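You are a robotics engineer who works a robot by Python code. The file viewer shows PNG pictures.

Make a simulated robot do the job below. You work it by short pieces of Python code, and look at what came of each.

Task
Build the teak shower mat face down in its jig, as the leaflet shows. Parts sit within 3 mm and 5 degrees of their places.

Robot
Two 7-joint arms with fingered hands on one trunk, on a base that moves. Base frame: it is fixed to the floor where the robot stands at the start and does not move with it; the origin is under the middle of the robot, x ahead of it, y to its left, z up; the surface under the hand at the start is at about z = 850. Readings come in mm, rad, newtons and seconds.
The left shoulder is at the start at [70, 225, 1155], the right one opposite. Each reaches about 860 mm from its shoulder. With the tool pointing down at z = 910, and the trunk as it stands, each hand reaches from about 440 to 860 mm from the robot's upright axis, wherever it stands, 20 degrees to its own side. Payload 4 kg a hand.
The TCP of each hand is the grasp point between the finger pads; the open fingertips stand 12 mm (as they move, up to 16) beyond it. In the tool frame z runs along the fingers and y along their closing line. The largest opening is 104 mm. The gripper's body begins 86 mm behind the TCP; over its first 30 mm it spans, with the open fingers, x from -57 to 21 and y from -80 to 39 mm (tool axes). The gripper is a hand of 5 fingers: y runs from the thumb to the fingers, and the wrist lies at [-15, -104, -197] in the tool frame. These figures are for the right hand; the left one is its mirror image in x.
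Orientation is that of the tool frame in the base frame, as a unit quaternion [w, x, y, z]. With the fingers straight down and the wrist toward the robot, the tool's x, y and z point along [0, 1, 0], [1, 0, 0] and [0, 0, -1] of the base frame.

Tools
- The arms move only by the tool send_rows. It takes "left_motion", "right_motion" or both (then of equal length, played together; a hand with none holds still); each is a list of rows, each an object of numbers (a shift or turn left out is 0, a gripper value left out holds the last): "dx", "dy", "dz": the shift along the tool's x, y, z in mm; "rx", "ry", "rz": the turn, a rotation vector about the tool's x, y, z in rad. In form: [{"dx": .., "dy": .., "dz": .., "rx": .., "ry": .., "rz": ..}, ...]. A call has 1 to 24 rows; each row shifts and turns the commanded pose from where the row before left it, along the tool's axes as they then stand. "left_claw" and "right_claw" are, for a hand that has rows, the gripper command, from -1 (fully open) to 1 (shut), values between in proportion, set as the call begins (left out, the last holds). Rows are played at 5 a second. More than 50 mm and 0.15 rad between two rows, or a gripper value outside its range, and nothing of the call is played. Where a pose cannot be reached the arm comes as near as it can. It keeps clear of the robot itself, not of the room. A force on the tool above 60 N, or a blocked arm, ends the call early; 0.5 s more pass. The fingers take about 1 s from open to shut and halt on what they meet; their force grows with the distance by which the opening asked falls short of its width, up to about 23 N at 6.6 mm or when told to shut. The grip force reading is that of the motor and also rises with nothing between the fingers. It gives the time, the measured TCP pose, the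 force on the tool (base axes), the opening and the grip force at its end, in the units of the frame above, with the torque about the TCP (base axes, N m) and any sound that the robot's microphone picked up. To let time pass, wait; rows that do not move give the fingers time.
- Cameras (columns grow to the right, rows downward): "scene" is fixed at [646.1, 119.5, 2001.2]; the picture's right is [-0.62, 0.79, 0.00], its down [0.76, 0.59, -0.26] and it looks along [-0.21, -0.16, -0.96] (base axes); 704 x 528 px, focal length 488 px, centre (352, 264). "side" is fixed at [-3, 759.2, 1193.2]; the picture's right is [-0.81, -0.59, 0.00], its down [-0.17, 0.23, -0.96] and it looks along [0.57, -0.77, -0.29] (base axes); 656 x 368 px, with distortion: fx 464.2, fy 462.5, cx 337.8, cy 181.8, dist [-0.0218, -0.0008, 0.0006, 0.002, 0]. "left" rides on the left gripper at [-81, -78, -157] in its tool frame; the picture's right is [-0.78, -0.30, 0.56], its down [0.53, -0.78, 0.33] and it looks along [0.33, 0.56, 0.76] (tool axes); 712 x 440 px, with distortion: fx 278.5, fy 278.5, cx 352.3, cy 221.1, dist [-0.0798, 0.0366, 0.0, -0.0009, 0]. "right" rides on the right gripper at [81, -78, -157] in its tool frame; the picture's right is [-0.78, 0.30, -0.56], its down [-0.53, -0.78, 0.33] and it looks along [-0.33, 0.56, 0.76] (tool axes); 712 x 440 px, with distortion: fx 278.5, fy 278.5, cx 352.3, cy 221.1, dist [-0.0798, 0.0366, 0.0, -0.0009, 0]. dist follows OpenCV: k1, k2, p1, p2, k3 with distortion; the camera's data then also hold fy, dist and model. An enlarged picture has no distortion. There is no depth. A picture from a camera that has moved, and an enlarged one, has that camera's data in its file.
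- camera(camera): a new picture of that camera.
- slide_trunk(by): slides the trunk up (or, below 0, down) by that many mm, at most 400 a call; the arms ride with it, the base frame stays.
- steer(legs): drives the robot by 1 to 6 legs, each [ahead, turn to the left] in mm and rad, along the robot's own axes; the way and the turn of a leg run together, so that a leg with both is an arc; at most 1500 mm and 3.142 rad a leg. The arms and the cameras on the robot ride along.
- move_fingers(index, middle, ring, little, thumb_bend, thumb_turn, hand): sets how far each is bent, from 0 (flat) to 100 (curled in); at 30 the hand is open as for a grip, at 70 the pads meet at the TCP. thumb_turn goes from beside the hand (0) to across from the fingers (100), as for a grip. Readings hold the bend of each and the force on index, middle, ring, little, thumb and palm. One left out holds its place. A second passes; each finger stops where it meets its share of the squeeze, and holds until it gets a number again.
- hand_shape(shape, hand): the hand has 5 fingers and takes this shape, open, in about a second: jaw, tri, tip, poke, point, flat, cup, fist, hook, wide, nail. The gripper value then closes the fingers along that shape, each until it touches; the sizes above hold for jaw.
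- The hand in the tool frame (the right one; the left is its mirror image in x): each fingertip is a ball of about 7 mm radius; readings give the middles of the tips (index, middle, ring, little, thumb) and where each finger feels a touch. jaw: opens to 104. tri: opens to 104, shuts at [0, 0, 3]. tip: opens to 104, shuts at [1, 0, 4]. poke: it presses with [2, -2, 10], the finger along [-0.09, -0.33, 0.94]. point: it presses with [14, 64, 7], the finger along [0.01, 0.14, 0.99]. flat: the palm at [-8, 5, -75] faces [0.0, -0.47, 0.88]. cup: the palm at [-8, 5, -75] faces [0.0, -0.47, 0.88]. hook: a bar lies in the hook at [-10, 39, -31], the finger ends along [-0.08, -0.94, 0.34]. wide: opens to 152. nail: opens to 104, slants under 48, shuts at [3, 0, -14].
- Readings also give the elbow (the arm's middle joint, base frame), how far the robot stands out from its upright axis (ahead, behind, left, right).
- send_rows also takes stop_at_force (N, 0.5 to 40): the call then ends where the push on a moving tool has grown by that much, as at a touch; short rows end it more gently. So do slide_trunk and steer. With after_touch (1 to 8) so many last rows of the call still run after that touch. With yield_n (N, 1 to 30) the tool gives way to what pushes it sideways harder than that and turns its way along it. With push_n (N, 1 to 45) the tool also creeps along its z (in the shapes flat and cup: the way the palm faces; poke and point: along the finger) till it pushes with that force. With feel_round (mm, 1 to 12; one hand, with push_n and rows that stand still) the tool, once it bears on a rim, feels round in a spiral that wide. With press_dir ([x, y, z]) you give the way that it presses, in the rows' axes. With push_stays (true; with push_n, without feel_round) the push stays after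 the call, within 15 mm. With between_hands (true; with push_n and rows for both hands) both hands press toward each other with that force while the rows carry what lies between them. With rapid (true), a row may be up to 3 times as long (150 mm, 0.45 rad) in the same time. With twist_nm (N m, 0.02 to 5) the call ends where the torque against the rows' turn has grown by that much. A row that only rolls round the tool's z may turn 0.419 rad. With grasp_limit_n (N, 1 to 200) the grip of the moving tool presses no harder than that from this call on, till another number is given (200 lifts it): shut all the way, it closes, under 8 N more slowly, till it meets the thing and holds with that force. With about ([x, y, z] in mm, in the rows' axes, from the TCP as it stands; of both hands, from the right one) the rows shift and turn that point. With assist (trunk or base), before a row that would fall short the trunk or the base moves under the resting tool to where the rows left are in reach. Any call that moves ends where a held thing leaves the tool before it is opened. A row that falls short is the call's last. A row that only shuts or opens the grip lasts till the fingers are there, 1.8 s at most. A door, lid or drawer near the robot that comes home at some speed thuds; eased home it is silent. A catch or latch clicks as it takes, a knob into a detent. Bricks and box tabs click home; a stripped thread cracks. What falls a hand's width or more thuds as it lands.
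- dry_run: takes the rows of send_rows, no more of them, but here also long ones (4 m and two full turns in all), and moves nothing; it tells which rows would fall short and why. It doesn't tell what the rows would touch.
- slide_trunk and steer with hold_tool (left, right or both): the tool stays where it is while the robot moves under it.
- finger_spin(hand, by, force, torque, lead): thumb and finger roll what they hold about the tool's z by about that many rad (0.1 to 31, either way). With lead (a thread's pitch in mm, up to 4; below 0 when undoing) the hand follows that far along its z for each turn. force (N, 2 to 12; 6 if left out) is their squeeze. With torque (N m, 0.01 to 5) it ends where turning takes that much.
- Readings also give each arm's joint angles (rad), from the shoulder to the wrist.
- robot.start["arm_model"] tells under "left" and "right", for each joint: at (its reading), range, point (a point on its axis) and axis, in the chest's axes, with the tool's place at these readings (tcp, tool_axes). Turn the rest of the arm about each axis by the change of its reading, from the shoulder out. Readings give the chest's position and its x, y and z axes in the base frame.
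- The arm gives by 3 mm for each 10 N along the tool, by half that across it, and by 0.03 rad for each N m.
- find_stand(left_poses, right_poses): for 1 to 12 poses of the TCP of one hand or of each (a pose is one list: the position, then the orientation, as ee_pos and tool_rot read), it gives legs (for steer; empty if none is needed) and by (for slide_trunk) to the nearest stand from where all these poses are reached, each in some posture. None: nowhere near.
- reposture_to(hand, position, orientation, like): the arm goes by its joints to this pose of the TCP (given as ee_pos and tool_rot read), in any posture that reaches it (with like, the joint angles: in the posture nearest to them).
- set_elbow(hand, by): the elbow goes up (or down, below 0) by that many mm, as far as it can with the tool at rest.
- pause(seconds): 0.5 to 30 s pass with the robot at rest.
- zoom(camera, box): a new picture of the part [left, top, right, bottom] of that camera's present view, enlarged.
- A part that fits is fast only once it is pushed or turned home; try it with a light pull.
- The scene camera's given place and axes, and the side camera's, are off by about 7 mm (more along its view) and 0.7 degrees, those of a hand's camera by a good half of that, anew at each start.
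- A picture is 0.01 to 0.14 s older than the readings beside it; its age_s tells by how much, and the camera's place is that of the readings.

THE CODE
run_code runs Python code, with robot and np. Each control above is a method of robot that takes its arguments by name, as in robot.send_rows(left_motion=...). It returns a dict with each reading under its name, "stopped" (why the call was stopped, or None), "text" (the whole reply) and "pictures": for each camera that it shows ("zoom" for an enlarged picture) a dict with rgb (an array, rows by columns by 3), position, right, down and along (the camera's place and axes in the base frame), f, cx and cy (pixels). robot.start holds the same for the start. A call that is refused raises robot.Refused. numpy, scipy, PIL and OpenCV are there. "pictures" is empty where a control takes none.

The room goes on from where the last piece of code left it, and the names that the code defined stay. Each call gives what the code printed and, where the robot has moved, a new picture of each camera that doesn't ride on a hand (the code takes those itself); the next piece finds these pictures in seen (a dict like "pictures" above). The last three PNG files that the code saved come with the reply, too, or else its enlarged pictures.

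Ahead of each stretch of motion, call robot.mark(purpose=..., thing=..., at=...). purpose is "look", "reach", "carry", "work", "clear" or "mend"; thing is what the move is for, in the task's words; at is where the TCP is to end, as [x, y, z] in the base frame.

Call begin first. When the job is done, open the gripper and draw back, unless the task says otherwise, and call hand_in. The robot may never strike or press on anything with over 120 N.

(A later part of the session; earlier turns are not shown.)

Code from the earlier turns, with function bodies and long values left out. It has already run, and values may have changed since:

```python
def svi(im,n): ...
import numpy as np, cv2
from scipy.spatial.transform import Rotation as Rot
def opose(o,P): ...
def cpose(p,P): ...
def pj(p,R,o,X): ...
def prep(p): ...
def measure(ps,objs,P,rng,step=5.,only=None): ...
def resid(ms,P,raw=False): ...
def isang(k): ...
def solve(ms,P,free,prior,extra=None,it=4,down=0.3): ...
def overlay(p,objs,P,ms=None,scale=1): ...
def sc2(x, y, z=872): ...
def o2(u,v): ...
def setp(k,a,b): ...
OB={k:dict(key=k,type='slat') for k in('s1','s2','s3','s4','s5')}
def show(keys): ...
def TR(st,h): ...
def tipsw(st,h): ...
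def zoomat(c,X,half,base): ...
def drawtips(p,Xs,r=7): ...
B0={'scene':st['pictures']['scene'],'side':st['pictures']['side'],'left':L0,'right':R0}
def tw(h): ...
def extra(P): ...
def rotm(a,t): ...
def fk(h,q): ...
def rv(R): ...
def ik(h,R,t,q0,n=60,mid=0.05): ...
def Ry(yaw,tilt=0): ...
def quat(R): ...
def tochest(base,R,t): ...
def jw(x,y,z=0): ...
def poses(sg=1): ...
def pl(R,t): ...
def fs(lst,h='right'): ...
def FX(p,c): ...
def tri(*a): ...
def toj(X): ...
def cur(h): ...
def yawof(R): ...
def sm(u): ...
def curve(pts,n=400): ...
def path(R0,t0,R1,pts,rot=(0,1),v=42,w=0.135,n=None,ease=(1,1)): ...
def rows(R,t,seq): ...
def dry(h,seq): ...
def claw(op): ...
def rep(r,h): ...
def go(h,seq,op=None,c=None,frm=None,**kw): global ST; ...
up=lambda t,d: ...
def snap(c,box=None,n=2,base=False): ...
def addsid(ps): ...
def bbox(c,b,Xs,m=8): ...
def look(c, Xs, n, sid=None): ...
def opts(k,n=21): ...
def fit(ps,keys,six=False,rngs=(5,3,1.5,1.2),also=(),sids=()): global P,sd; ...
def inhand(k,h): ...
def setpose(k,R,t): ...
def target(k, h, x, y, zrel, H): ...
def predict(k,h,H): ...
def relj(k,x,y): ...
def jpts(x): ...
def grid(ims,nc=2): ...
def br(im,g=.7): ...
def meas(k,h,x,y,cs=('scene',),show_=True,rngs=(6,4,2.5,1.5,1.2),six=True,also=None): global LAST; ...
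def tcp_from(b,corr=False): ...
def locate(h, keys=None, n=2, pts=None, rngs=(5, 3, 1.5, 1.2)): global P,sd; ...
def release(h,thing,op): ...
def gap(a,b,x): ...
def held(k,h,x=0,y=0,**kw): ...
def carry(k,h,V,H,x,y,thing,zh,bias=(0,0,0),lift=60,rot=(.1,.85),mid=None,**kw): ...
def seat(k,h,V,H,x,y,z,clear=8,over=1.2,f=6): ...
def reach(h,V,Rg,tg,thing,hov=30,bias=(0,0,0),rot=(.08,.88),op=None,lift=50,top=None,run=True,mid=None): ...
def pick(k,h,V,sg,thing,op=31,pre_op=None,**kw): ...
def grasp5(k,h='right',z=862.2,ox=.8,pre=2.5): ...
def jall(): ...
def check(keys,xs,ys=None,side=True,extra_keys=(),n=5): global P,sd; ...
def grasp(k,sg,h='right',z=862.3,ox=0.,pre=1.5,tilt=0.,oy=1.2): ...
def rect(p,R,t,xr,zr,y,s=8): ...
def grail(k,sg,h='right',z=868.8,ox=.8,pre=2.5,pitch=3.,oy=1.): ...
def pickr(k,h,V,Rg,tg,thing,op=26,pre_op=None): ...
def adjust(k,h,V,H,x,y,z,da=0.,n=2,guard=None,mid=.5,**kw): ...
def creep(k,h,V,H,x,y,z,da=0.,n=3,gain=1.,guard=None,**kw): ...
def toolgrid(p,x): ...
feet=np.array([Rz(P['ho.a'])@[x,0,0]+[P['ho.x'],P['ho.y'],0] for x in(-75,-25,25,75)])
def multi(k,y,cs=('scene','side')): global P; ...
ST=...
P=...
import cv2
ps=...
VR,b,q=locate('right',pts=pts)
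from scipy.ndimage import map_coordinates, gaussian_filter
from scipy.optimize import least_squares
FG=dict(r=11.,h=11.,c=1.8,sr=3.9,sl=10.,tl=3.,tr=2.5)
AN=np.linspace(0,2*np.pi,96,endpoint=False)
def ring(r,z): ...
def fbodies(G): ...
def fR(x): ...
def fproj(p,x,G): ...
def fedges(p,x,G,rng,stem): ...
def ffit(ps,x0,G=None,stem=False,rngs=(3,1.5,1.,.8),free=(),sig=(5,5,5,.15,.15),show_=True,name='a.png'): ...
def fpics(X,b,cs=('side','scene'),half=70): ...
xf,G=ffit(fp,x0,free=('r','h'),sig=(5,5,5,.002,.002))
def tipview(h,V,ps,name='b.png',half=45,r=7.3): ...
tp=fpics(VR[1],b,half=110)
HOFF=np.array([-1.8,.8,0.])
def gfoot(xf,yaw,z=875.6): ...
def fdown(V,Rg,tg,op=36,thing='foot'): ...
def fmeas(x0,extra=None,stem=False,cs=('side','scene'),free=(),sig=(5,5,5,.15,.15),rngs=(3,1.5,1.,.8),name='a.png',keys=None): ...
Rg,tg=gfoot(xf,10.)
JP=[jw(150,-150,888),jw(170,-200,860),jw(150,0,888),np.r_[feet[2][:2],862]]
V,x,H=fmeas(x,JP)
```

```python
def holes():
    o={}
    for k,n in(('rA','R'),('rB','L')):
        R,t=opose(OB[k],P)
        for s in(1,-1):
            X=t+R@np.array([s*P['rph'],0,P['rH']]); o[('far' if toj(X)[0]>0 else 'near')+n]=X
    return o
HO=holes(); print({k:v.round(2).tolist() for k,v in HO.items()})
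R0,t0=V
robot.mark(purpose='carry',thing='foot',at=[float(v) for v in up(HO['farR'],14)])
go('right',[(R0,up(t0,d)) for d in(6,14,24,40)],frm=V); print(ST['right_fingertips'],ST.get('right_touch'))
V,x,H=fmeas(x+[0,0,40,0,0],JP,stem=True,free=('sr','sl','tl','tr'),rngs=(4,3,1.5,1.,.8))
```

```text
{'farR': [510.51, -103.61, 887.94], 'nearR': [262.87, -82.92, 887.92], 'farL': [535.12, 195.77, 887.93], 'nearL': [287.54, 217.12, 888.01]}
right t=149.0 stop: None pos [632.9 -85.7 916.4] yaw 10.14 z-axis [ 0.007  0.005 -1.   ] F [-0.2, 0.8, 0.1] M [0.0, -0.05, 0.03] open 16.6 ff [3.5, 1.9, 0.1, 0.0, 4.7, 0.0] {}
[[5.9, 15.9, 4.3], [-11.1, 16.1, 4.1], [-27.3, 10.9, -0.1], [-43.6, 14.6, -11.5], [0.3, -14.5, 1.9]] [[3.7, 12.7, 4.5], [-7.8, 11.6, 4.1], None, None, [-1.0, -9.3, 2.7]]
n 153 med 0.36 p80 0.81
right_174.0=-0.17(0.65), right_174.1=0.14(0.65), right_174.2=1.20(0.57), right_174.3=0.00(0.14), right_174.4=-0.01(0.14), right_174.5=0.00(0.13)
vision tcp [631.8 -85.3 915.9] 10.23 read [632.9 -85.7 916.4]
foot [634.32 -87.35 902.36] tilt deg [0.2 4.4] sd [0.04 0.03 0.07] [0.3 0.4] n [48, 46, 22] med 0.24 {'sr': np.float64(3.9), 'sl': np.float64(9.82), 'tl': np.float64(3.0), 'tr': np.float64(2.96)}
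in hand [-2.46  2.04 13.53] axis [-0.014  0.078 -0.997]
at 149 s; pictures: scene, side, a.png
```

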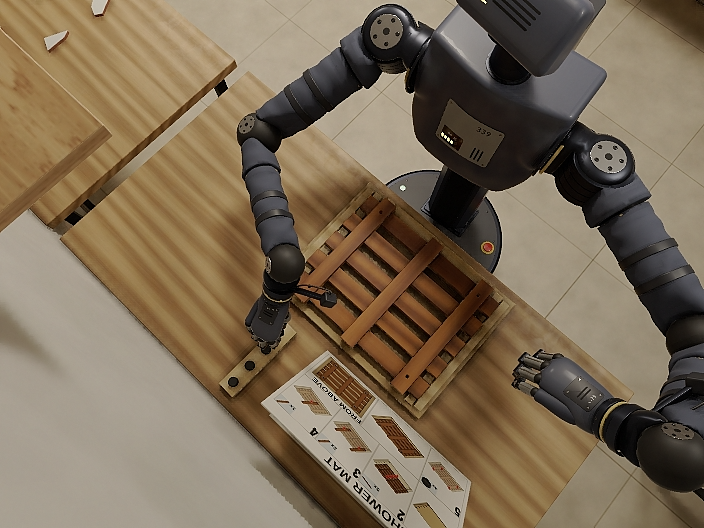

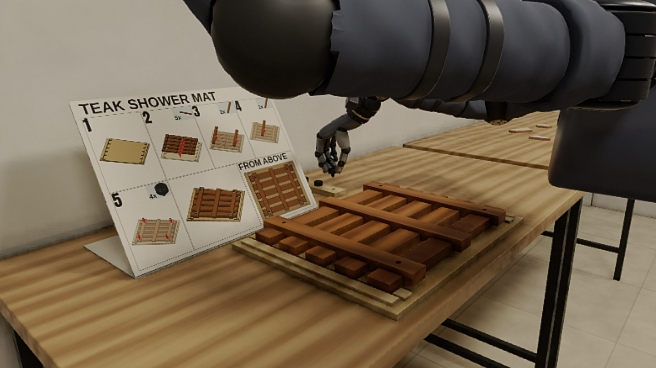

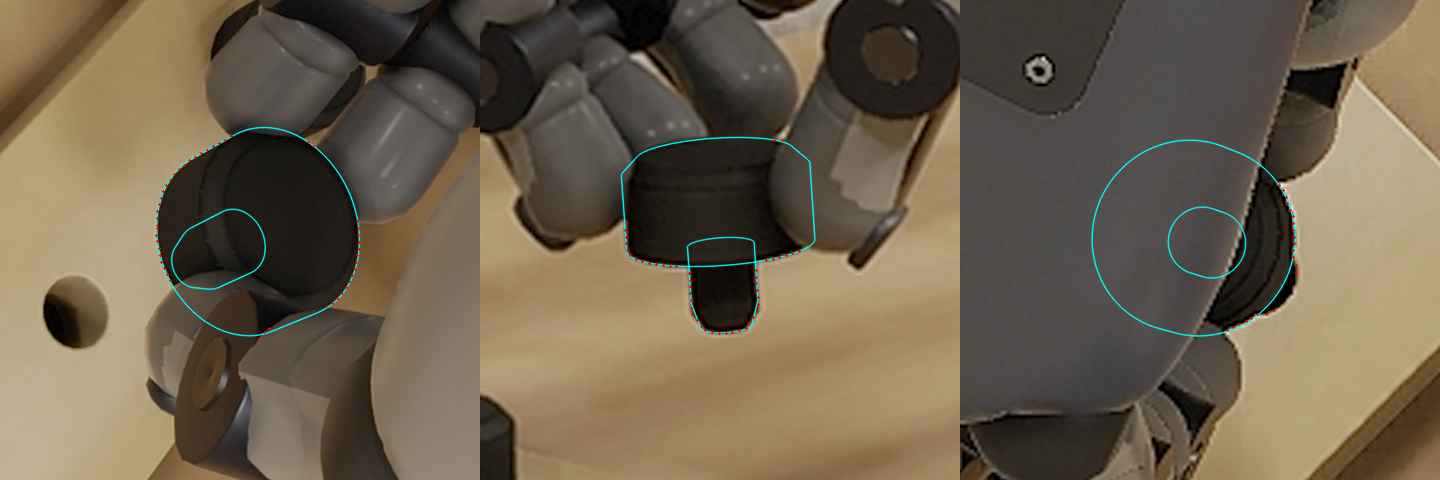

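```python
FG.update(sl=9.9,tr=2.95)
def ftarget(X,H,yaw,gap):
    R=Ry(yaw); a=R@H[0][:,2]; c=np.cross(a,[0,0,1.]); R=Rot.from_rotvec(c/np.linalg.norm(c)*np.arcsin(np.linalg.norm(c))).as_matrix()@R
    return R,up(X,gap)-R@H[1]
for k,X in HO.items():
    for yaw in(-30,0,15,30,45,60,75,90,105):
        Rt,tt=ftarget(X,H,yaw,0)
        seq=[(Rot.from_rotvec(rv(Rt@V[0].T)*u).as_matrix()@V[0],V[1]+(up(tt,30)-V[1])*u) for u in np.linspace(.1,1,10)]+[(Rt,tt)]
        d=robot.dry_run(right_motion=rows(*V,seq))['text']
        print(k,yaw,'ok' if d.startswith('every') else d[:150].replace('\n',' '))
print(d)
```

```text
farR -30 ok
farR 0 ok
farR 15 ok
farR 30 ok
farR 45 ok
farR 60 ok
farR 75 ok
farR 90 ok
farR 105 ok
nearR -30 right hand would fall short: row 9, 10 (row 9: joint 4, 6 at its end (1 is at the shoulder); short by 13.0 mm and 0.017 rad; the last pose is in reach
nearR 0 right hand would fall short: row 8, 9, 10 (row 8: joint 4 at its end (1 is at the shoulder); short by 39.0 mm and 0.017 rad; the last pose is in reach
nearR 15 right hand would fall short: row 7, 8, 9, 10 (row 7: joint 4 at its end (1 is at the shoulder); short by 8.0 mm and 0.0 rad; the last pose is in reach
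nearR 30 right hand would fall short: row 7, 8, 9, 10 (row 7: joint 4 at its end (1 is at the shoulder); short by 8.0 mm and 0.0 rad; the last pose is in reach
nearR 45 right hand would fall short: row 8, 9, 10 (row 8: joint 4 at its end (1 is at the shoulder); short by 40.0 mm and 0.052 rad; the last pose is in reach
nearR 60 right hand would fall short: row 8, 9, 10 (row 8: joint 4 at its end (1 is at the shoulder); short by 27.0 mm and 0.052 rad; the last pose is in reach
nearR 75 right hand would fall short: row 9, 10 (row 9: joint 4 at its end (1 is at the shoulder); short by 40.0 mm and 0.105 rad; the last pose is in reach wi
nearR 90 right hand would fall short: row 10 (row 10: joint 4 at its end (1 is at the shoulder); short by 38.0 mm and 0.14 rad; the last pose is in reach with 
nearR 105 ok
farL -30 right hand would fall short: row 10, 11 (row 10: the arm would meet the robot's body; short by 29.0 mm and 0.07 rad; no clear posture reaches the last
farL 0 ok
farL 15 ok
farL 30 ok
farL 45 ok
farL 60 ok
farL 75 ok
farL 90 ok
farL 105 ok
nearL -30 right hand would fall short: row 9, 10 (row 9: the arm would meet the robot's body; short by 44.0 mm and 0.07 rad; no clear posture reaches the last p
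nearL 0 right hand would fall short: row 10 (row 10: the arm would meet the robot's body; short by 46.0 mm and 0.017 rad; no clear posture reaches the last po
nearL 15 right hand would fall short: row 10 (row 10: the arm would meet the robot's body; short by 21.0 mm and 0.0 rad; no clear posture reaches the last pose
nearL 30 ok
nearL 45 ok
nearL 60 ok
nearL 75 ok
nearL 90 ok
nearL 105 ok
every row is in reach
right fingertips at the last pose, as now bent (base frame): [[278.0, 229.0, 899.0], [294.0, 232.0, 899.0], [311.0, 231.0, 903.0], [326.0, 237.0, 915.0], [291.0, 200.0, 898.0]]
at 149 s; pictures: scene, side
```

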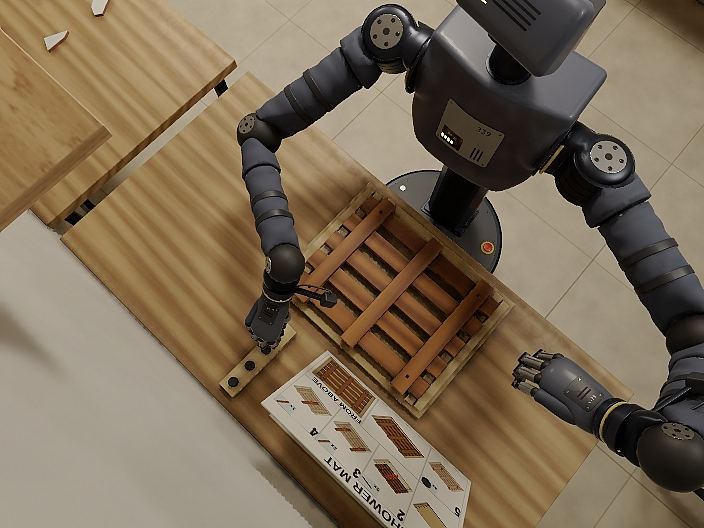

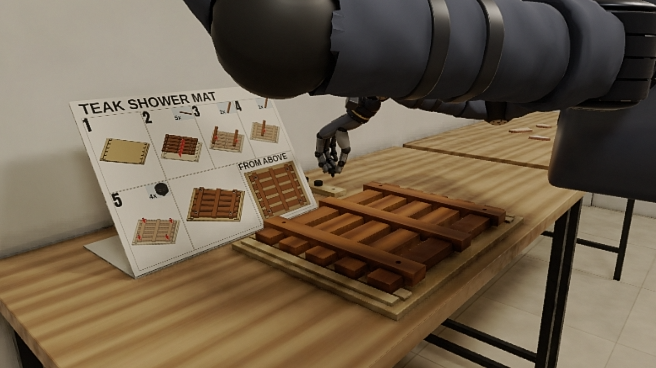

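```python
def fcarry(V,H,hk,yaw,mid=(),gap=14.5,lift=0,rot=(.05,.9),zt=935.,run=True):
    Rt,tt=ftarget(HO[hk],H,yaw,gap); t0=V[1]; dv=(tt-t0)*[1,1,0]; dv=dv/np.linalg.norm(dv)*30
    pts=([up(t0,lift)] if lift else [])+[np.r_[(t0+(dv if not len(mid) else 0*dv))[:2],zt]]+[np.array(m,float) for m in mid]+[np.r_[(tt-dv*.6)[:2],zt+3],up(tt,14),tt]
    seq=path(*V,Rt,pts,rot=rot,v=36,w=.125); d=robot.dry_run(right_motion=rows(*V,seq))['text'] if len(seq)<=24 else 'long'
    print(len(seq),tt.round(1),d[:30] if d.startswith('every') else d[:400])
    if not d.startswith('every'): return None
    if not run: return seq
    robot.mark(purpose='carry',thing='foot',at=[float(v) for v in up(tt,-gap)]); go('right',seq,frm=V)
    return np.r_[up(HO[hk],gap),0,0]
def hmeas(x0,hk,stem=True,**kw):
    X=HO[hk]; j=toj(X); sx,sy=np.sign(j[0]),np.sign(j[1])
    V,x,H=fmeas(x0,[jw(j[0]+sx*36,j[1],888),jw(j[0],j[1]+sy*50,880),jw(j[0]-sx*62,j[1]-sy*60,880),jw(j[0]+sx*20,j[1]-sy*80,880)],stem=stem,**kw)
    tip=x[:3]+fR(x)@[0,0,-FG['sl']]; print('tip - hole',(tip-X).round(2),'base - hole',(x[:3]-X).round(2)); return V,x,H
x0=fcarry(V,H,'farR',10.)
if x0 is not None: V,x,H=hmeas(x0,'farR',rngs=(4,3,1.5,1.,.8))
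```

```text
6 [ 507.  -101.5  915.7] every row is in reach
right fi
right t=150.6 stop: None pos [ 506.7 -101.7  916.2] yaw 9.61 z-axis [ 0.077  0.001 -0.997] F [0.2, -0.1, -0.7] M [-0.03, -0.01, 0.01] open 16.9 ff [3.8, 2.4, 0.1, 0.0, 5.6, 0.0] {}
n 215 med 0.11 p80 0.44
right_175.0=-0.90(0.56), right_175.1=0.56(0.60), right_175.2=0.27(0.49), right_175.3=-0.04(0.13), right_175.4=-0.04(0.13), right_175.5=-0.01(0.10)
vision tcp [ 505.2 -100.5  915.3] 9.62 read [ 506.7 -101.7  916.2]
foot [ 508.5  -102.51  902.71] tilt deg [-0.8 -2.1] sd [0.04 0.04 0.05] [0.3 0.4] n [45, 54, 20] med 0.41 {}
in hand [-2.34  1.97 12.84] axis [ 0.006  0.042 -0.999]
tip - hole [-1.64  0.96  4.88] base - hole [-2.01  1.1  14.77]
at 151 s; pictures: scene, side, a.png
```

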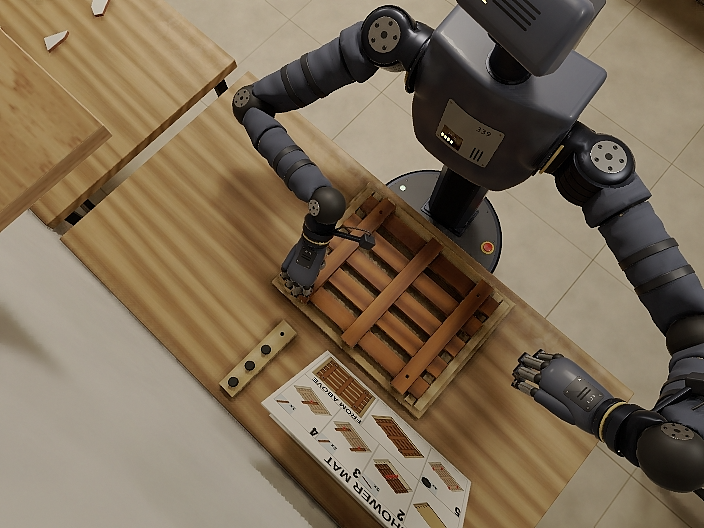

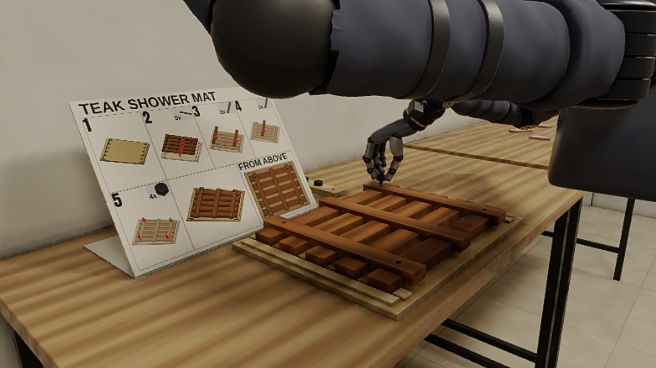

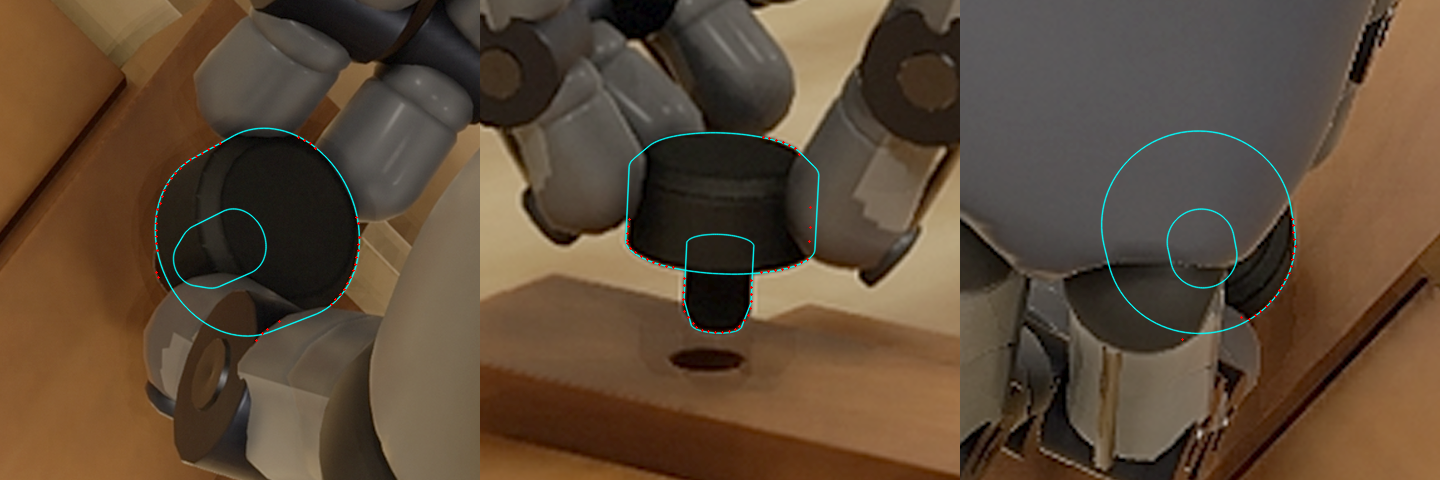

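```python
def holefit(X,ps,show_=False):
    X=np.array(X,float); ims=[]
    for rng in(1.5,1.,.8):
        E=[]
        for p in ps:
            R,o=cpose(p,P); s=p['f']/((X-o)@R[:,2]); U=pj(p,R,o,X+ring(4.14,0)); h_,w_=p['rgb'].shape[:2]
            if U.min()<12 or U[:,0].max()>w_-12 or U[:,1].max()>h_-12: continue
            im=p.setdefault('fl',gaussian_filter(p['rgb'].astype(float),(.7,.7,0)))[...,0]; e=[]
            for i in range(0,96,3):
                tg=U[(i+1)%96]-U[i-1]; n=np.array([tg[1],-tg[0]])/np.linalg.norm(tg); n*=np.sign(n@(U[i]-U.mean(0)))
                ts=np.arange(-rng*s-2,rng*s+2.01,.25); q=U[i]+ts[:,None]*n; f=map_coordinates(im,[q[:,1],q[:,0]],order=1); g=np.gradient(f); g[:6]=0; g[-6:]=0; j=int(np.argmax(g))
                if j<=6 or j>=len(g)-7 or f[j+6]-f[j-6]<15: continue
                k=slice(j-6,j+7); w=np.clip(g[k]-.5*g[j],0,None); e.append((U[i]+n*(ts[k]@w/w.sum()),n,s))
            if len(e)>10: E.append((p,e))
        X0=X.copy()
        def res(z):
            r=[]
            for p,e in E:
                U=pj(p,*cpose(p,P),z[:3]+ring(z[3],0)); r+=[(c@n-np.max(U@n))/s/.2 for c,n,s in e]
            return np.r_[r,(z[2]-887.95)/.03]
        so=least_squares(res,np.r_[X,4.1],loss='soft_l1'); X=so.x[:3]
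    print(X.round(2),'r %.2f'%so.x[3],[(p['cam'],len(e)) for p,e in E],'med %.2f'%np.median(np.abs(so.fun))); return X
HM={}
for k in HO:
    print(k,HO[k].round(2)); HM[k]=holefit(HO[k],ps)
    for c in('scene','side'):
        try: holefit(HO[k],[p for p in ps if p['cam']==c])
        except Exception as e_: print(c,'none')
holefit(HO['farR'],[FP[1]])
```

```text
farR [ 510.51 -103.61  887.94]
[ 510.51 -103.6   887.95] r 4.43 [('scene', 26), ('scene', 24), ('scene', 24), ('side', 32), ('side', 32)] med 0.40
[ 510.52 -103.6   887.95] r 4.49 [('scene', 26), ('scene', 25), ('scene', 24)] med 0.21
[ 510.55 -103.53  887.95] r 4.19 [('side', 32), ('side', 32)] med 0.33
nearR [262.87 -82.92 887.92]
[262.78 -82.95 887.96] r 4.49 [('scene', 28), ('scene', 27), ('side', 32)] med 0.34
[262.75 -82.94 887.95] r 4.53 [('scene', 28), ('scene', 27)] med 0.30
[262.96 -82.94 887.95] r 4.23 [('side', 32)] med 0.33
farL [535.12 195.77 887.93]
[535.2  195.86 887.96] r 4.37 [('scene', 32), ('scene', 32), ('side', 32), ('side', 32)] med 0.33
[535.22 195.89 887.95] r 4.41 [('scene', 32), ('scene', 32)] med 0.16
[535.16 195.79 887.95] r 4.26 [('side', 32), ('side', 32)] med 0.22
nearL [287.54 217.12 888.01]
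[287.51 217.11 888.07] r 4.49 [('scene', 29), ('side', 32)] med 0.41
[287.39 217.12 887.95] r 4.53 [('scene', 29)] med 0.25
[287.85 216.85 887.95] r 4.36 [('side', 32)] med 0.22
[ 510.7  -103.84  887.95] r 4.41 [('side', 32)] med 0.36
at 151 s; pictures: none, as the robot has not moved
```

```python
def fcreep(V,x,hk,gap,n=2,level=1.,gain=1.,**kw):
    # bring the stem tip on the hole's axis, its base 'gap' over the rail
    Rf=fR(x); tip=x[:3]+Rf@[0,0,-FG['sl']]; d=-np.r_[x[3:5],0]*level; goal=up(HO[hk],gap-FG['sl']); goal[:2]=tip[:2]+(goal[:2]-tip[:2])*gain; seq=[]
    for u in np.linspace(0,1,n+1)[1:]:
        s=min(1,u*n/max(n-1,1)) if n>1 else 1; Q=Rot.from_rotvec(d*s).as_matrix(); tp=np.r_[(tip+(goal-tip)*s)[:2],tip[2]+(goal[2]-tip[2])*u]
        seq.append((Q@V[0],tp+Q@(V[1]-tip)))
    go('right',seq,frm=V,**kw); return np.r_[up(HO[hk],gap),x[3:5]*(1-level)]
x0=fcreep(V,x,'farR',11.3,level=.8)
V,x,H=hmeas(x0,'farR')
```

```text
right t=151.3 stop: None pos [ 509.6 -104.4  913. ] yaw 9.40 z-axis [ 0.044  0.012 -0.999] F [0.0, 0.0, -0.2] M [0.01, -0.02, 0.0] open 16.7 ff [3.6, 2.6, 0.1, 0.0, 5.4, 0.0] {}
n 209 med 0.11 p80 0.38
right_176.0=-0.87(0.56), right_176.1=0.06(0.60), right_176.2=0.71(0.50), right_176.3=0.02(0.13), right_176.4=-0.04(0.13), right_176.5=-0.02(0.11)
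vision tcp [ 508.3 -102.   913.2] 9.56 read [ 509.6 -104.4  913. ]
foot [ 511.49 -104.31  900.  ] tilt deg [-1.8 -0.1] sd [0.05 0.03 0.05] [0.3 0.4] n [40, 49, 23] med 0.35 {}
in hand [-2.78  2.1  13.35] axis [ 0.032  0.051 -0.998]
tip - hole [ 0.99 -1.02  2.16] base - hole [ 0.98 -0.71 12.06]
at 151 s; pictures: scene, side, a.png
```

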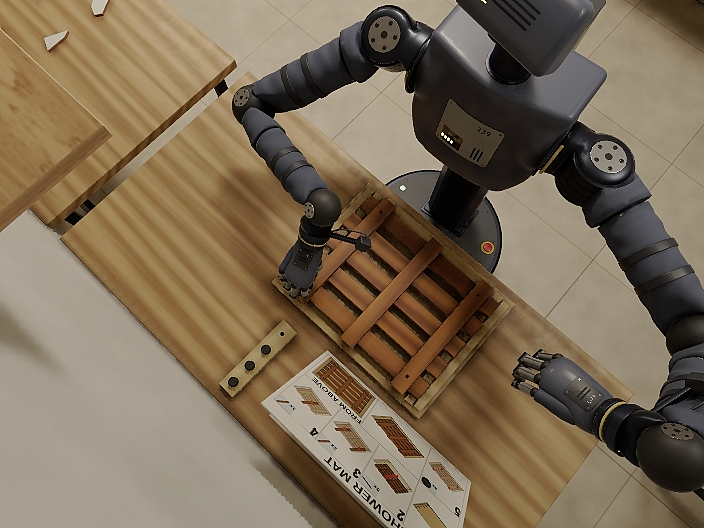

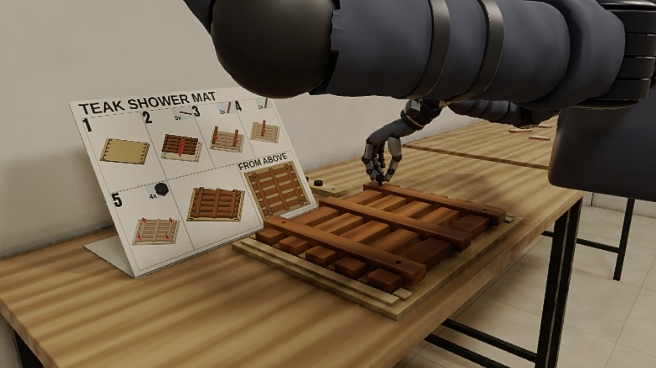

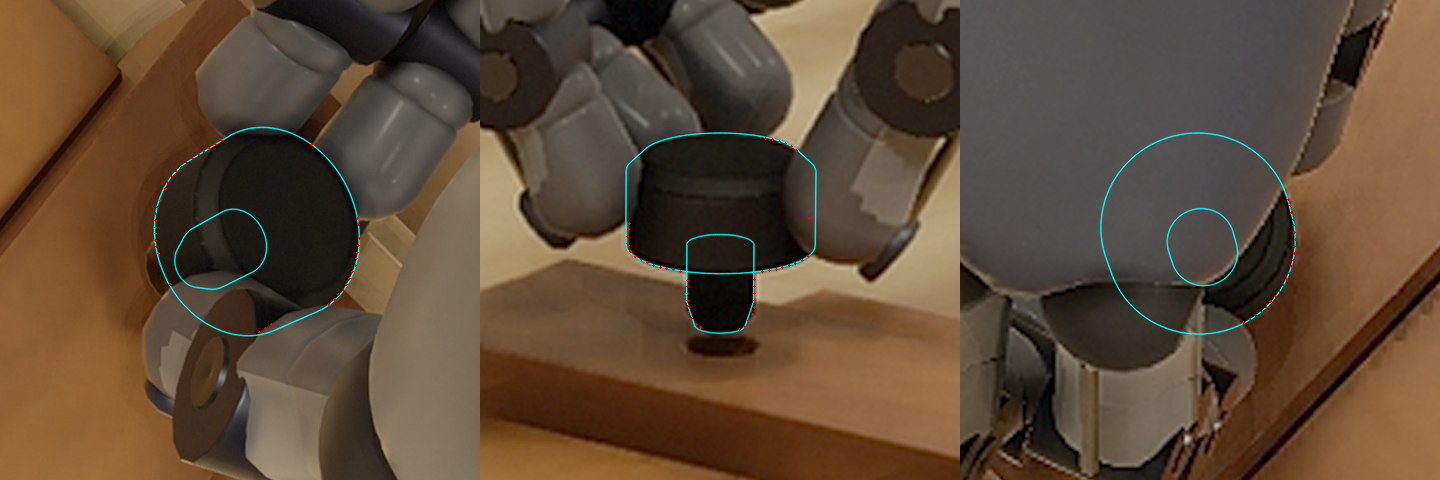

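```python
def finsert(V,x,hk,gain=.6,end=.5,guard=6):
    tip=x[:3]+fR(x)@[0,0,-FG['sl']]; c=(HO[hk]-tip)*[gain,gain,0]; g=x[2]-HO[hk][2]
    gs=[max(g-1.2,10.2),8.8,6.5,3.5,end]
    seq=[(V[0],V[1]+c+[0,0,a-g]) for a in gs]
    go('right',seq,frm=V,stop_at_force=guard); print(ST.get('right_touch'),[l for l in ST['text'].split('\n') if 'sound' in l or 'click' in l])
    return np.r_[up(HO[hk],max(end,ST['right_ee_pos'][2]-seq[-1][1][2]+end)),0,0]
x0=finsert(V,x,'farR')
V,x,H=hmeas(x0,'farR',stem=False,rngs=(4,3,1.5,1.,.8))
```

```text
right t=152.8 stop: None pos [ 508.3 -101.6  902.4] yaw 9.33 z-axis [ 0.047  0.012 -0.999] F [0.1, -1.9, 3.6] M [0.02, 0.07, 0.02] open 17.0 ff [4.0, 2.5, 0.1, 0.1, 8.9, 0.0] {}
[[2.6, 12.0, 4.7], [-7.5, 10.9, 2.7], None, None, [1.0, -12.6, 6.2]] []
n 200 med 0.11 p80 0.40
right_177.0=-0.39(0.54), right_177.1=0.78(0.58), right_177.2=0.88(0.51), right_177.3=-0.01(0.14), right_177.4=-0.03(0.13), right_177.5=-0.05(0.11)
vision tcp [ 507.8 -100.8  902.3] 9.56 read [ 508.3 -101.6  902.4]
foot [ 511.02 -103.2   889.28] tilt deg [-2.7 -0.5] sd [0.07 0.04 0.05] [0.3 0.5] n [29, 46, 22] med 0.25 {}
in hand [-2.89  2.09 13.18] axis [ 0.049  0.049 -0.998]
tip - hole [ 0.59 -0.06 -8.55] base - hole [0.51 0.41 1.34]
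at 153 s; pictures: scene, side, a.png
```

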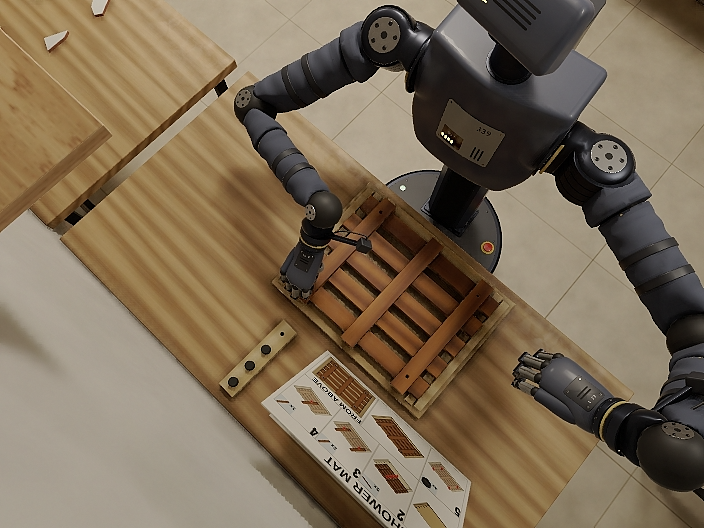

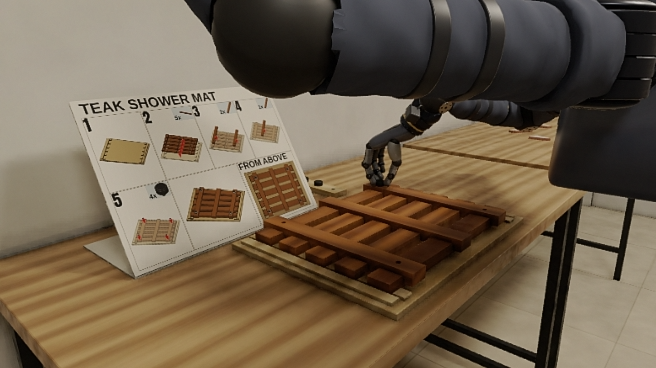

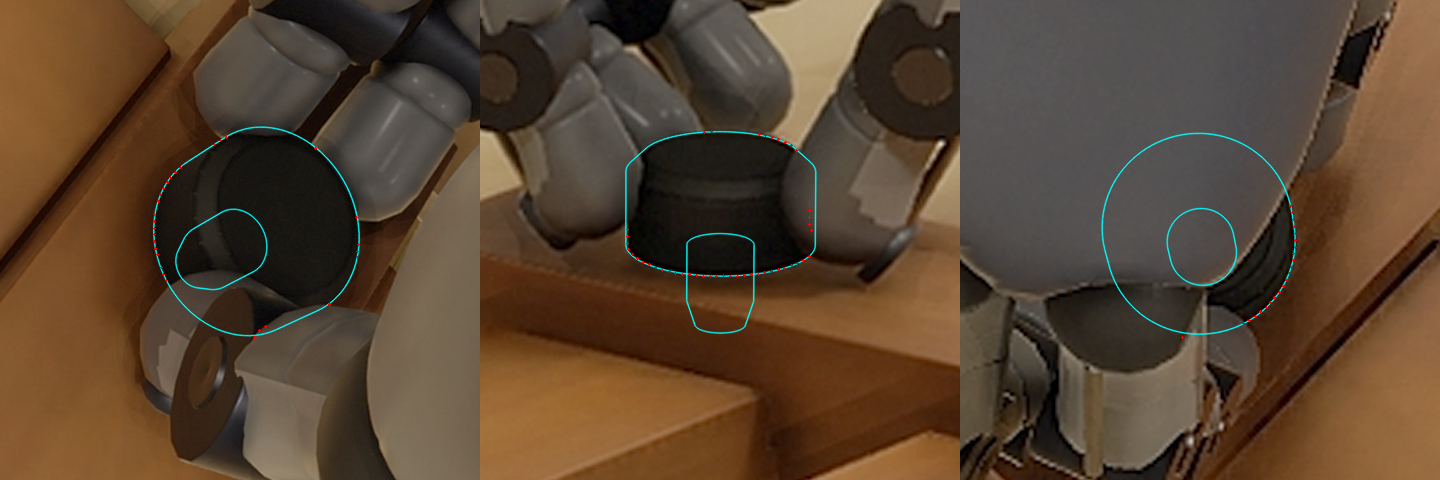

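```python
release('right','foot',36)
NAIL=np.array([.3,-29.3,13.8])
def fover(V,hk,clear=4.):
    R0,t0=V; top=up(HO[hk],FG['h']); te=up(top-R0@NAIL,clear); zt=te[2]+2
    robot.mark(purpose='work',thing='foot',at=[float(v) for v in up(te,-clear)])
    seq=[(R0,np.r_[t0[:2],zt-3]),(R0,np.r_[(t0*.5+te*.5)[:2],zt+1]),(R0,te)]
    go('right',seq,frm=V); return R0,te
fp=[zoomat('side',up(HO['farR'],5),55,B0['side']),zoomat('scene',up(HO['farR'],5),59,B0['scene'])]
x,_=ffit(fp,x,sig=(.5,.5,5,.05,.05))
print(x[:3]-HO['farR'])
```

```text
right t=154.1 stop: None pos [ 509.5 -101.6  903.6] yaw 9.33 z-axis [ 0.047  0.012 -0.999] F [2.5, 0.3, 5.3] M [-0.03, 0.15, 0.0] open 37.8 ff [0.0, 0.1, 0.0, 0.0, 5.1, 0.0] {}
foot [ 510.95 -103.28  888.06] tilt deg [-0.6  0.3] sd [0.05 0.05 0.04] [0.3 0.3] n [84, 28] med 0.17 {}
[0.43925909 0.32520698 0.12254524]
at 154 s; pictures: scene, side, a.png
```

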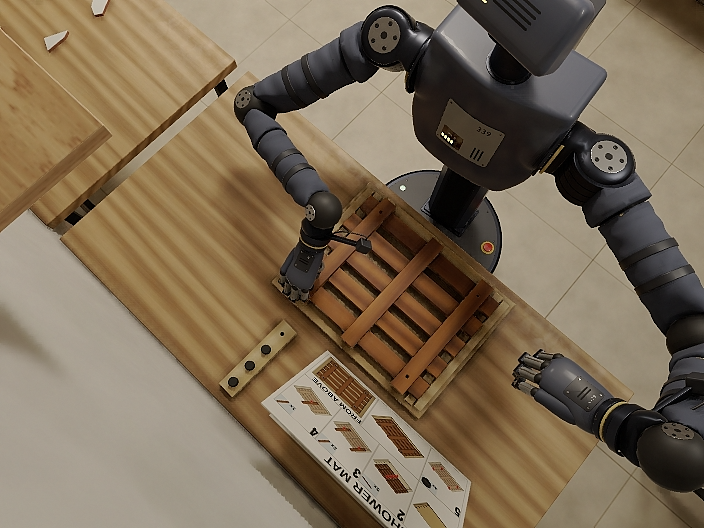

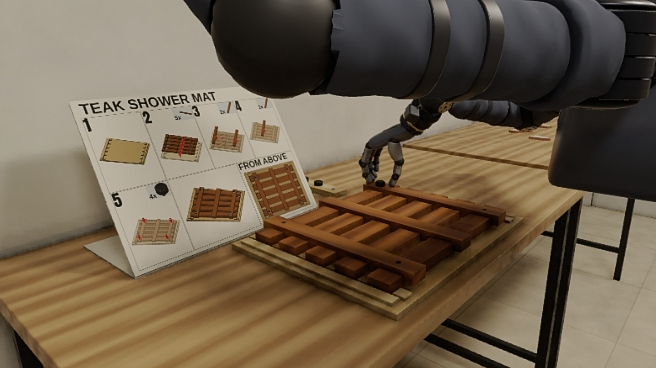

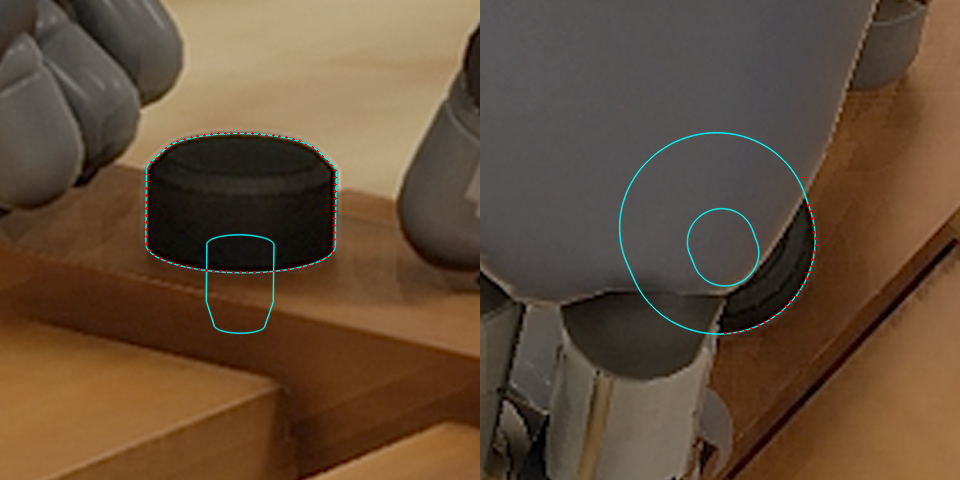

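```python
FD={'farR':x}
V,b,q=locate('right',pts=np.array([jw(160,-150,888),jw(124,-200,880),jw(62,-90,880),jw(144,-70,880)]))
ims=[]
for c,hf in(('side',66),('scene',66)):
    p=zoomat(c,V[1]+V[0]@[0,20,-35],hf,B0[c]); R,o=cpose(p,P); im=np.ascontiguousarray(br(cv2.resize(p['rgb'],None,fx=1.5,fy=1.5,interpolation=cv2.INTER_CUBIC)))
    for y in(40,50,60):
        for xx,col in((10,(0,255,0)),(-15,(255,255,0))):
            u=pj(p,R,o,np.array([[xx,y,z] for z in(10,-100)])@V[0].T+V[1])*1.5; cv2.line(im,tuple(u[0].astype(int)),tuple(u[1].astype(int)),col,1)
        u=pj(p,R,o,np.array([[xx,y,-45] for xx in(-60,25)])@V[0].T+V[1])*1.5; cv2.line(im,tuple(u[0].astype(int)),tuple(u[1].astype(int)),(0,255,255),1)
    ims.append(im)
svi(ims[0],'a.png'); svi(ims[1],'b.png')
p=zoomat('scene',np.r_[feet[3][:2],862]+[20,0,0],70,B0['scene']); R,o=cpose(p,P); im=np.ascontiguousarray(br(cv2.resize(p['rgb'],None,fx=1.5,fy=1.5,interpolation=cv2.INTER_CUBIC)))
for jx in(440,450,460,470):
    for yy in range(-260,0,20):
        u=pj(p,R,o,jw(jx,yy,P['z0'])[None])[0]*1.5; cv2.circle(im,tuple(u.astype(int)),1,(255,0,0) if jx==450 else (0,0,255),-1)
svi(im,'c.png'); print(toj(np.r_[feet[3][:2],862]))
```

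```text
n 196 med 0.14 p80 0.49
right_178.0=-1.45(0.54), right_178.1=1.22(0.59), right_178.2=0.71(0.52), right_178.3=-0.06(0.13), right_178.4=-0.05(0.13), right_178.5=-0.04(0.11)
vision tcp [ 508.7 -100.3  903. ] 9.51 read [ 509.5 -101.6  903.6]
[ 393.58453943 -129.26166536  862.        ]
at 154 s; pictures: a.png, b.png, c.png
```

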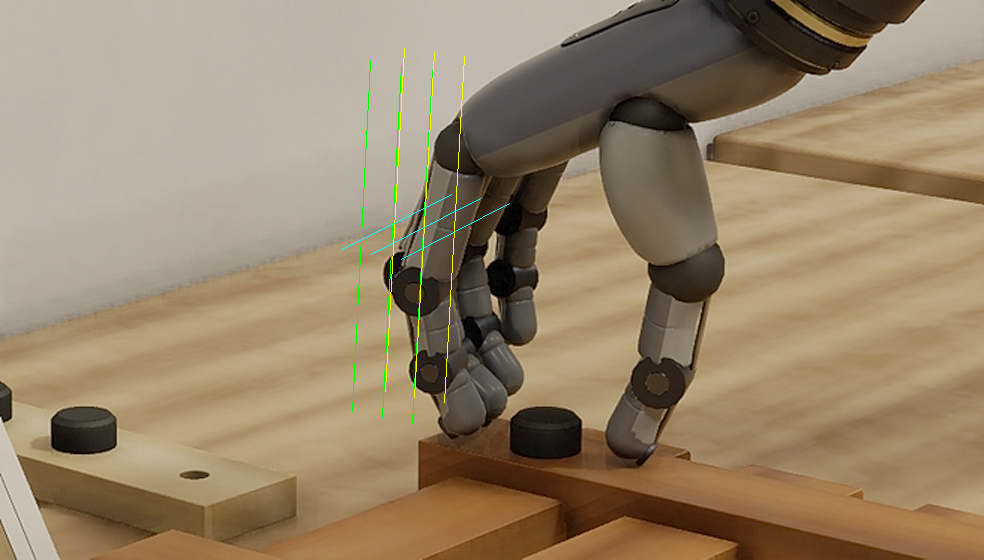

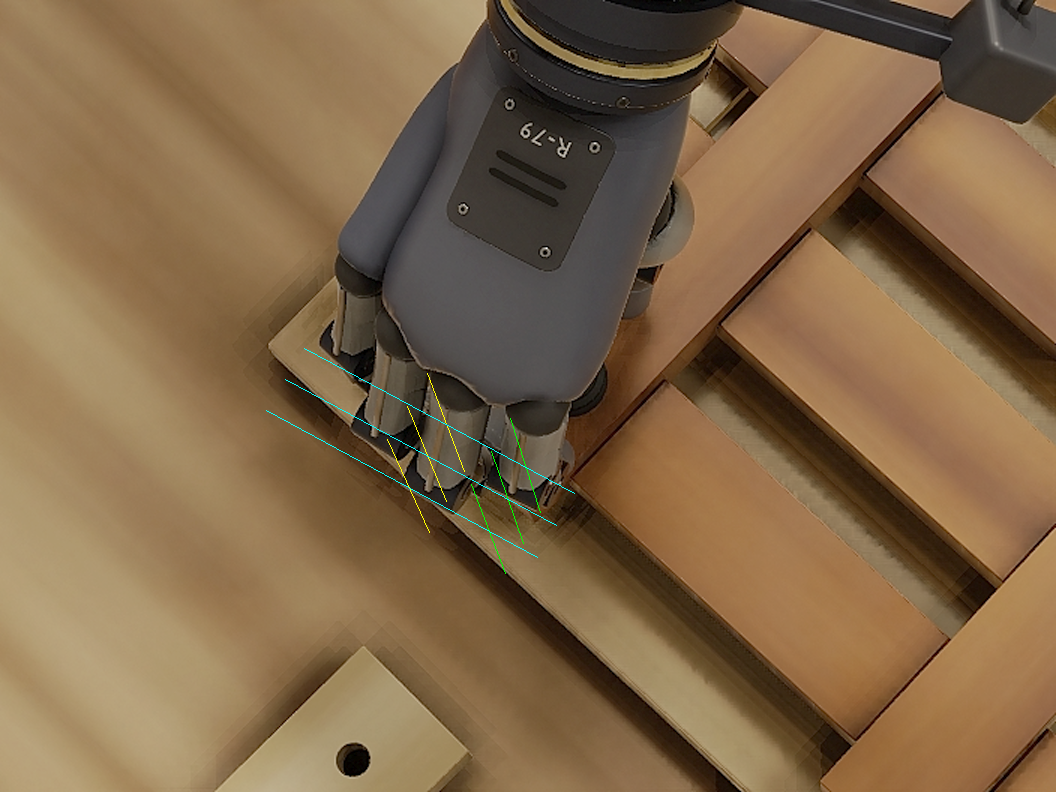

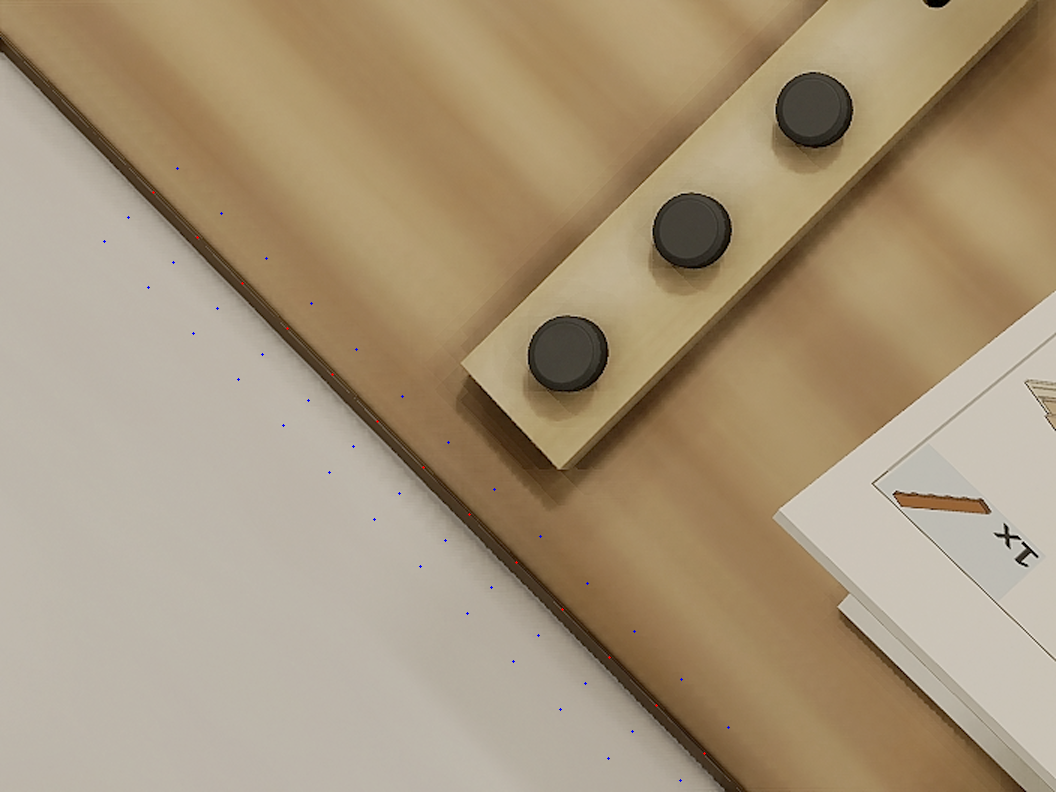

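```python
HOFF=np.array([-2.0,1.4,0.])
FS=[]
for i in(1,2,3):
    x0=np.r_[feet[i][:2],862.,0,0]
    fp=[zoomat('scene',x0[:3],59,B0['scene']),zoomat('side',x0[:3],55,B0['side'])]
    xx,_=ffit(fp,x0,sig=(5,5,.05,.002,.002),show_=False); FS.append(xx)
def freach(V,xf,yaw,mid=(),hov=19.,zt=938.,rot=(.1,.85),op=None,run=True,lift=26):
    Rg,tg=gfoot(xf,yaw); te=up(tg,hov); t0=V[1]; dv=(te-t0)*[1,1,0]; dv=dv/np.linalg.norm(dv)*25
    pts=[up(t0,lift),np.r_[(t0+(dv if not len(mid) else 0*dv))[:2],zt]]+[np.array(m,float) for m in mid]+[np.r_[(te-dv*.6)[:2],zt-5],up(te,16),te]
    seq=path(*V,Rg,pts,rot=rot,v=38,w=.135); d=robot.dry_run(right_motion=rows(*V,seq))['text'] if len(seq)<=24 else 'long'
    print(len(seq),te.round(1),d[:30] if d.startswith('every') else d[:400])
    if not d.startswith('every'): return None
    if run: robot.mark(purpose='reach',thing='foot',at=[float(v) for v in tg]); go('right',seq,frm=V,op=op)
    return seq
s=freach(V,FS[0],10.,run=False); print([t.round(0).tolist() for _,t in s])
```

```text
foot [683.05 -92.56 862.08] tilt deg [-0. -0.] sd [0.03 0.03 0.03] [0.1 0.1] n [91, 79] med 0.23 {}
foot [732.76 -98.21 862.  ] tilt deg [-0.1  0. ] sd [0.03 0.03 0.04] [0.1 0.1] n [91, 26] med 0.25 {}
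foot [ 782.55 -103.75  862.  ] tilt deg [-0.  0.] sd [0.03 0.03 0.05] [0.1 0.1] n [94, 0] med 0.21 {}
8 [681.3 -90.8 894.6] every row is in reach
right fi
[[509.0, -100.0, 912.0], [525.0, -99.0, 931.0], [560.0, -98.0, 935.0], [595.0, -96.0, 935.0], [630.0, -94.0, 932.0], [664.0, -92.0, 923.0], [680.0, -91.0, 903.0], [681.0, -91.0, 895.0]]
at 154 s; pictures: scene, side, 1066_zoom.png, 1067_zoom.png, 1068_zoom.png
```

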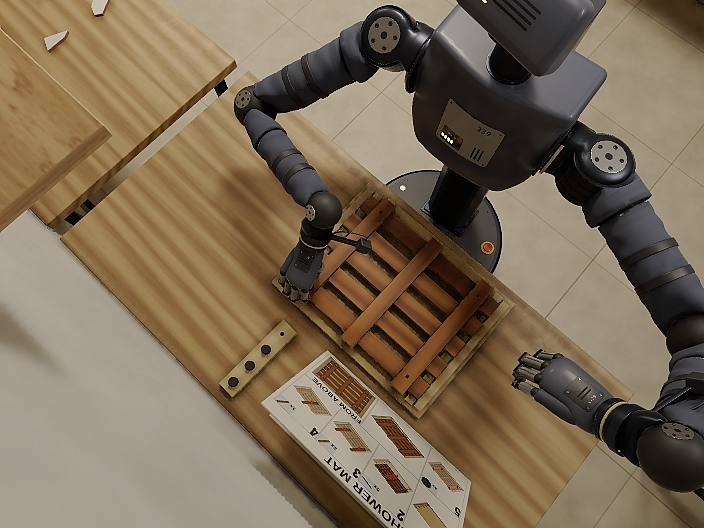

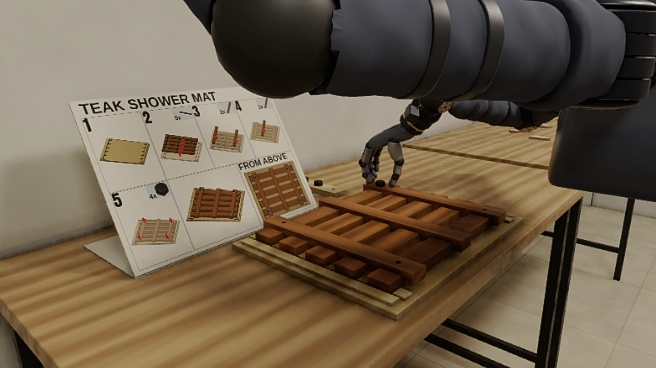

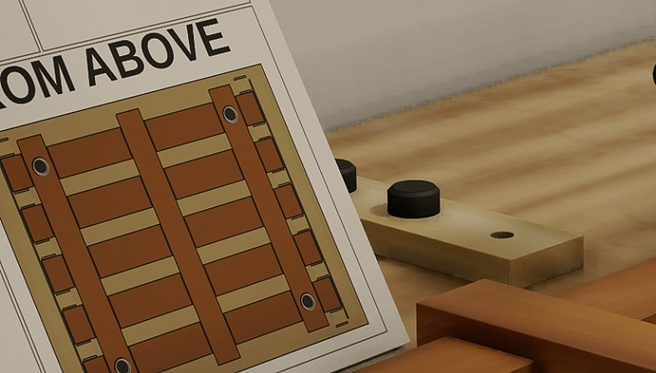

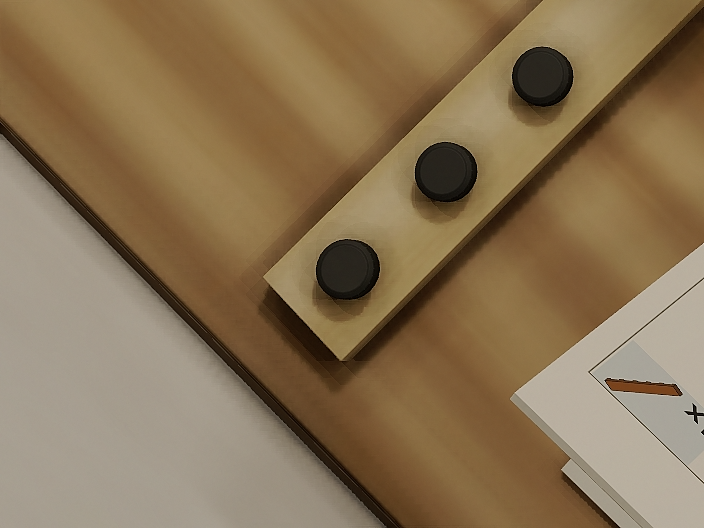

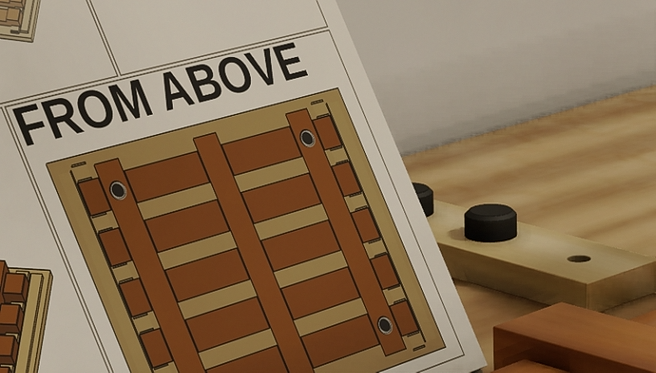

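```python
def refit_holder():
    pts=np.array([np.r_[feet[0][:2],862]-[25,0,0],np.r_[feet[3][:2],862]+[25,0,0]])
    fit(look('scene',pts,5)[1]+look('side',pts[:1],6)[1],['ho'],rngs=(4,2,1.5,1.2))
refit_holder()
HOFF=np.array([-2.3,3.0,0.])
s=freach(V,FS[0],10.)
JP2=[jw(165,-150,888),jw(170,-60,860),np.r_[feet[0][:2],862]-[25,0,0]]
V,x,H=fmeas(FS[0],JP2,sig=(5,5,.05,.002,.002))
```

```text
n 90 med 0.14 p80 0.23
ho.x=707.82(0.30), ho.y=-95.49(0.21), ho.a=-6.35(0.20)
8 [679.7 -90.8 894.6] every row is in reach
right fi
right t=156.2 stop: None pos [680.8 -92.9 891.1] yaw 10.07 z-axis [ 0.004 -0.001 -1.   ] F [-0.1, 0.2, 0.2] M [0.01, 0.0, 0.01] open 36.5 ff [0.1, 0.0, 0.0, 0.0, 0.1, 0.1] {}
n 46 med 0.06 p80 0.11
right_181.0=-0.68(0.71), right_181.1=-0.63(0.77), right_181.2=0.10(0.95), right_181.3=0.03(0.15), right_181.4=-0.03(0.15), right_181.5=0.02(0.15)
vision tcp [679.2 -91.8 892.6] 10.15 read [680.8 -92.9 891.1]
foot [683.29 -92.76 862.08] tilt deg [-0.  0.] sd [0.03 0.02 0.03] [0.1 0.1] n [94, 80, 48] med 0.39 {}
in hand [-1.68  3.73 30.49] axis [-0.001  0.003 -1.   ]
at 156 s; pictures: scene, side, a.png
```

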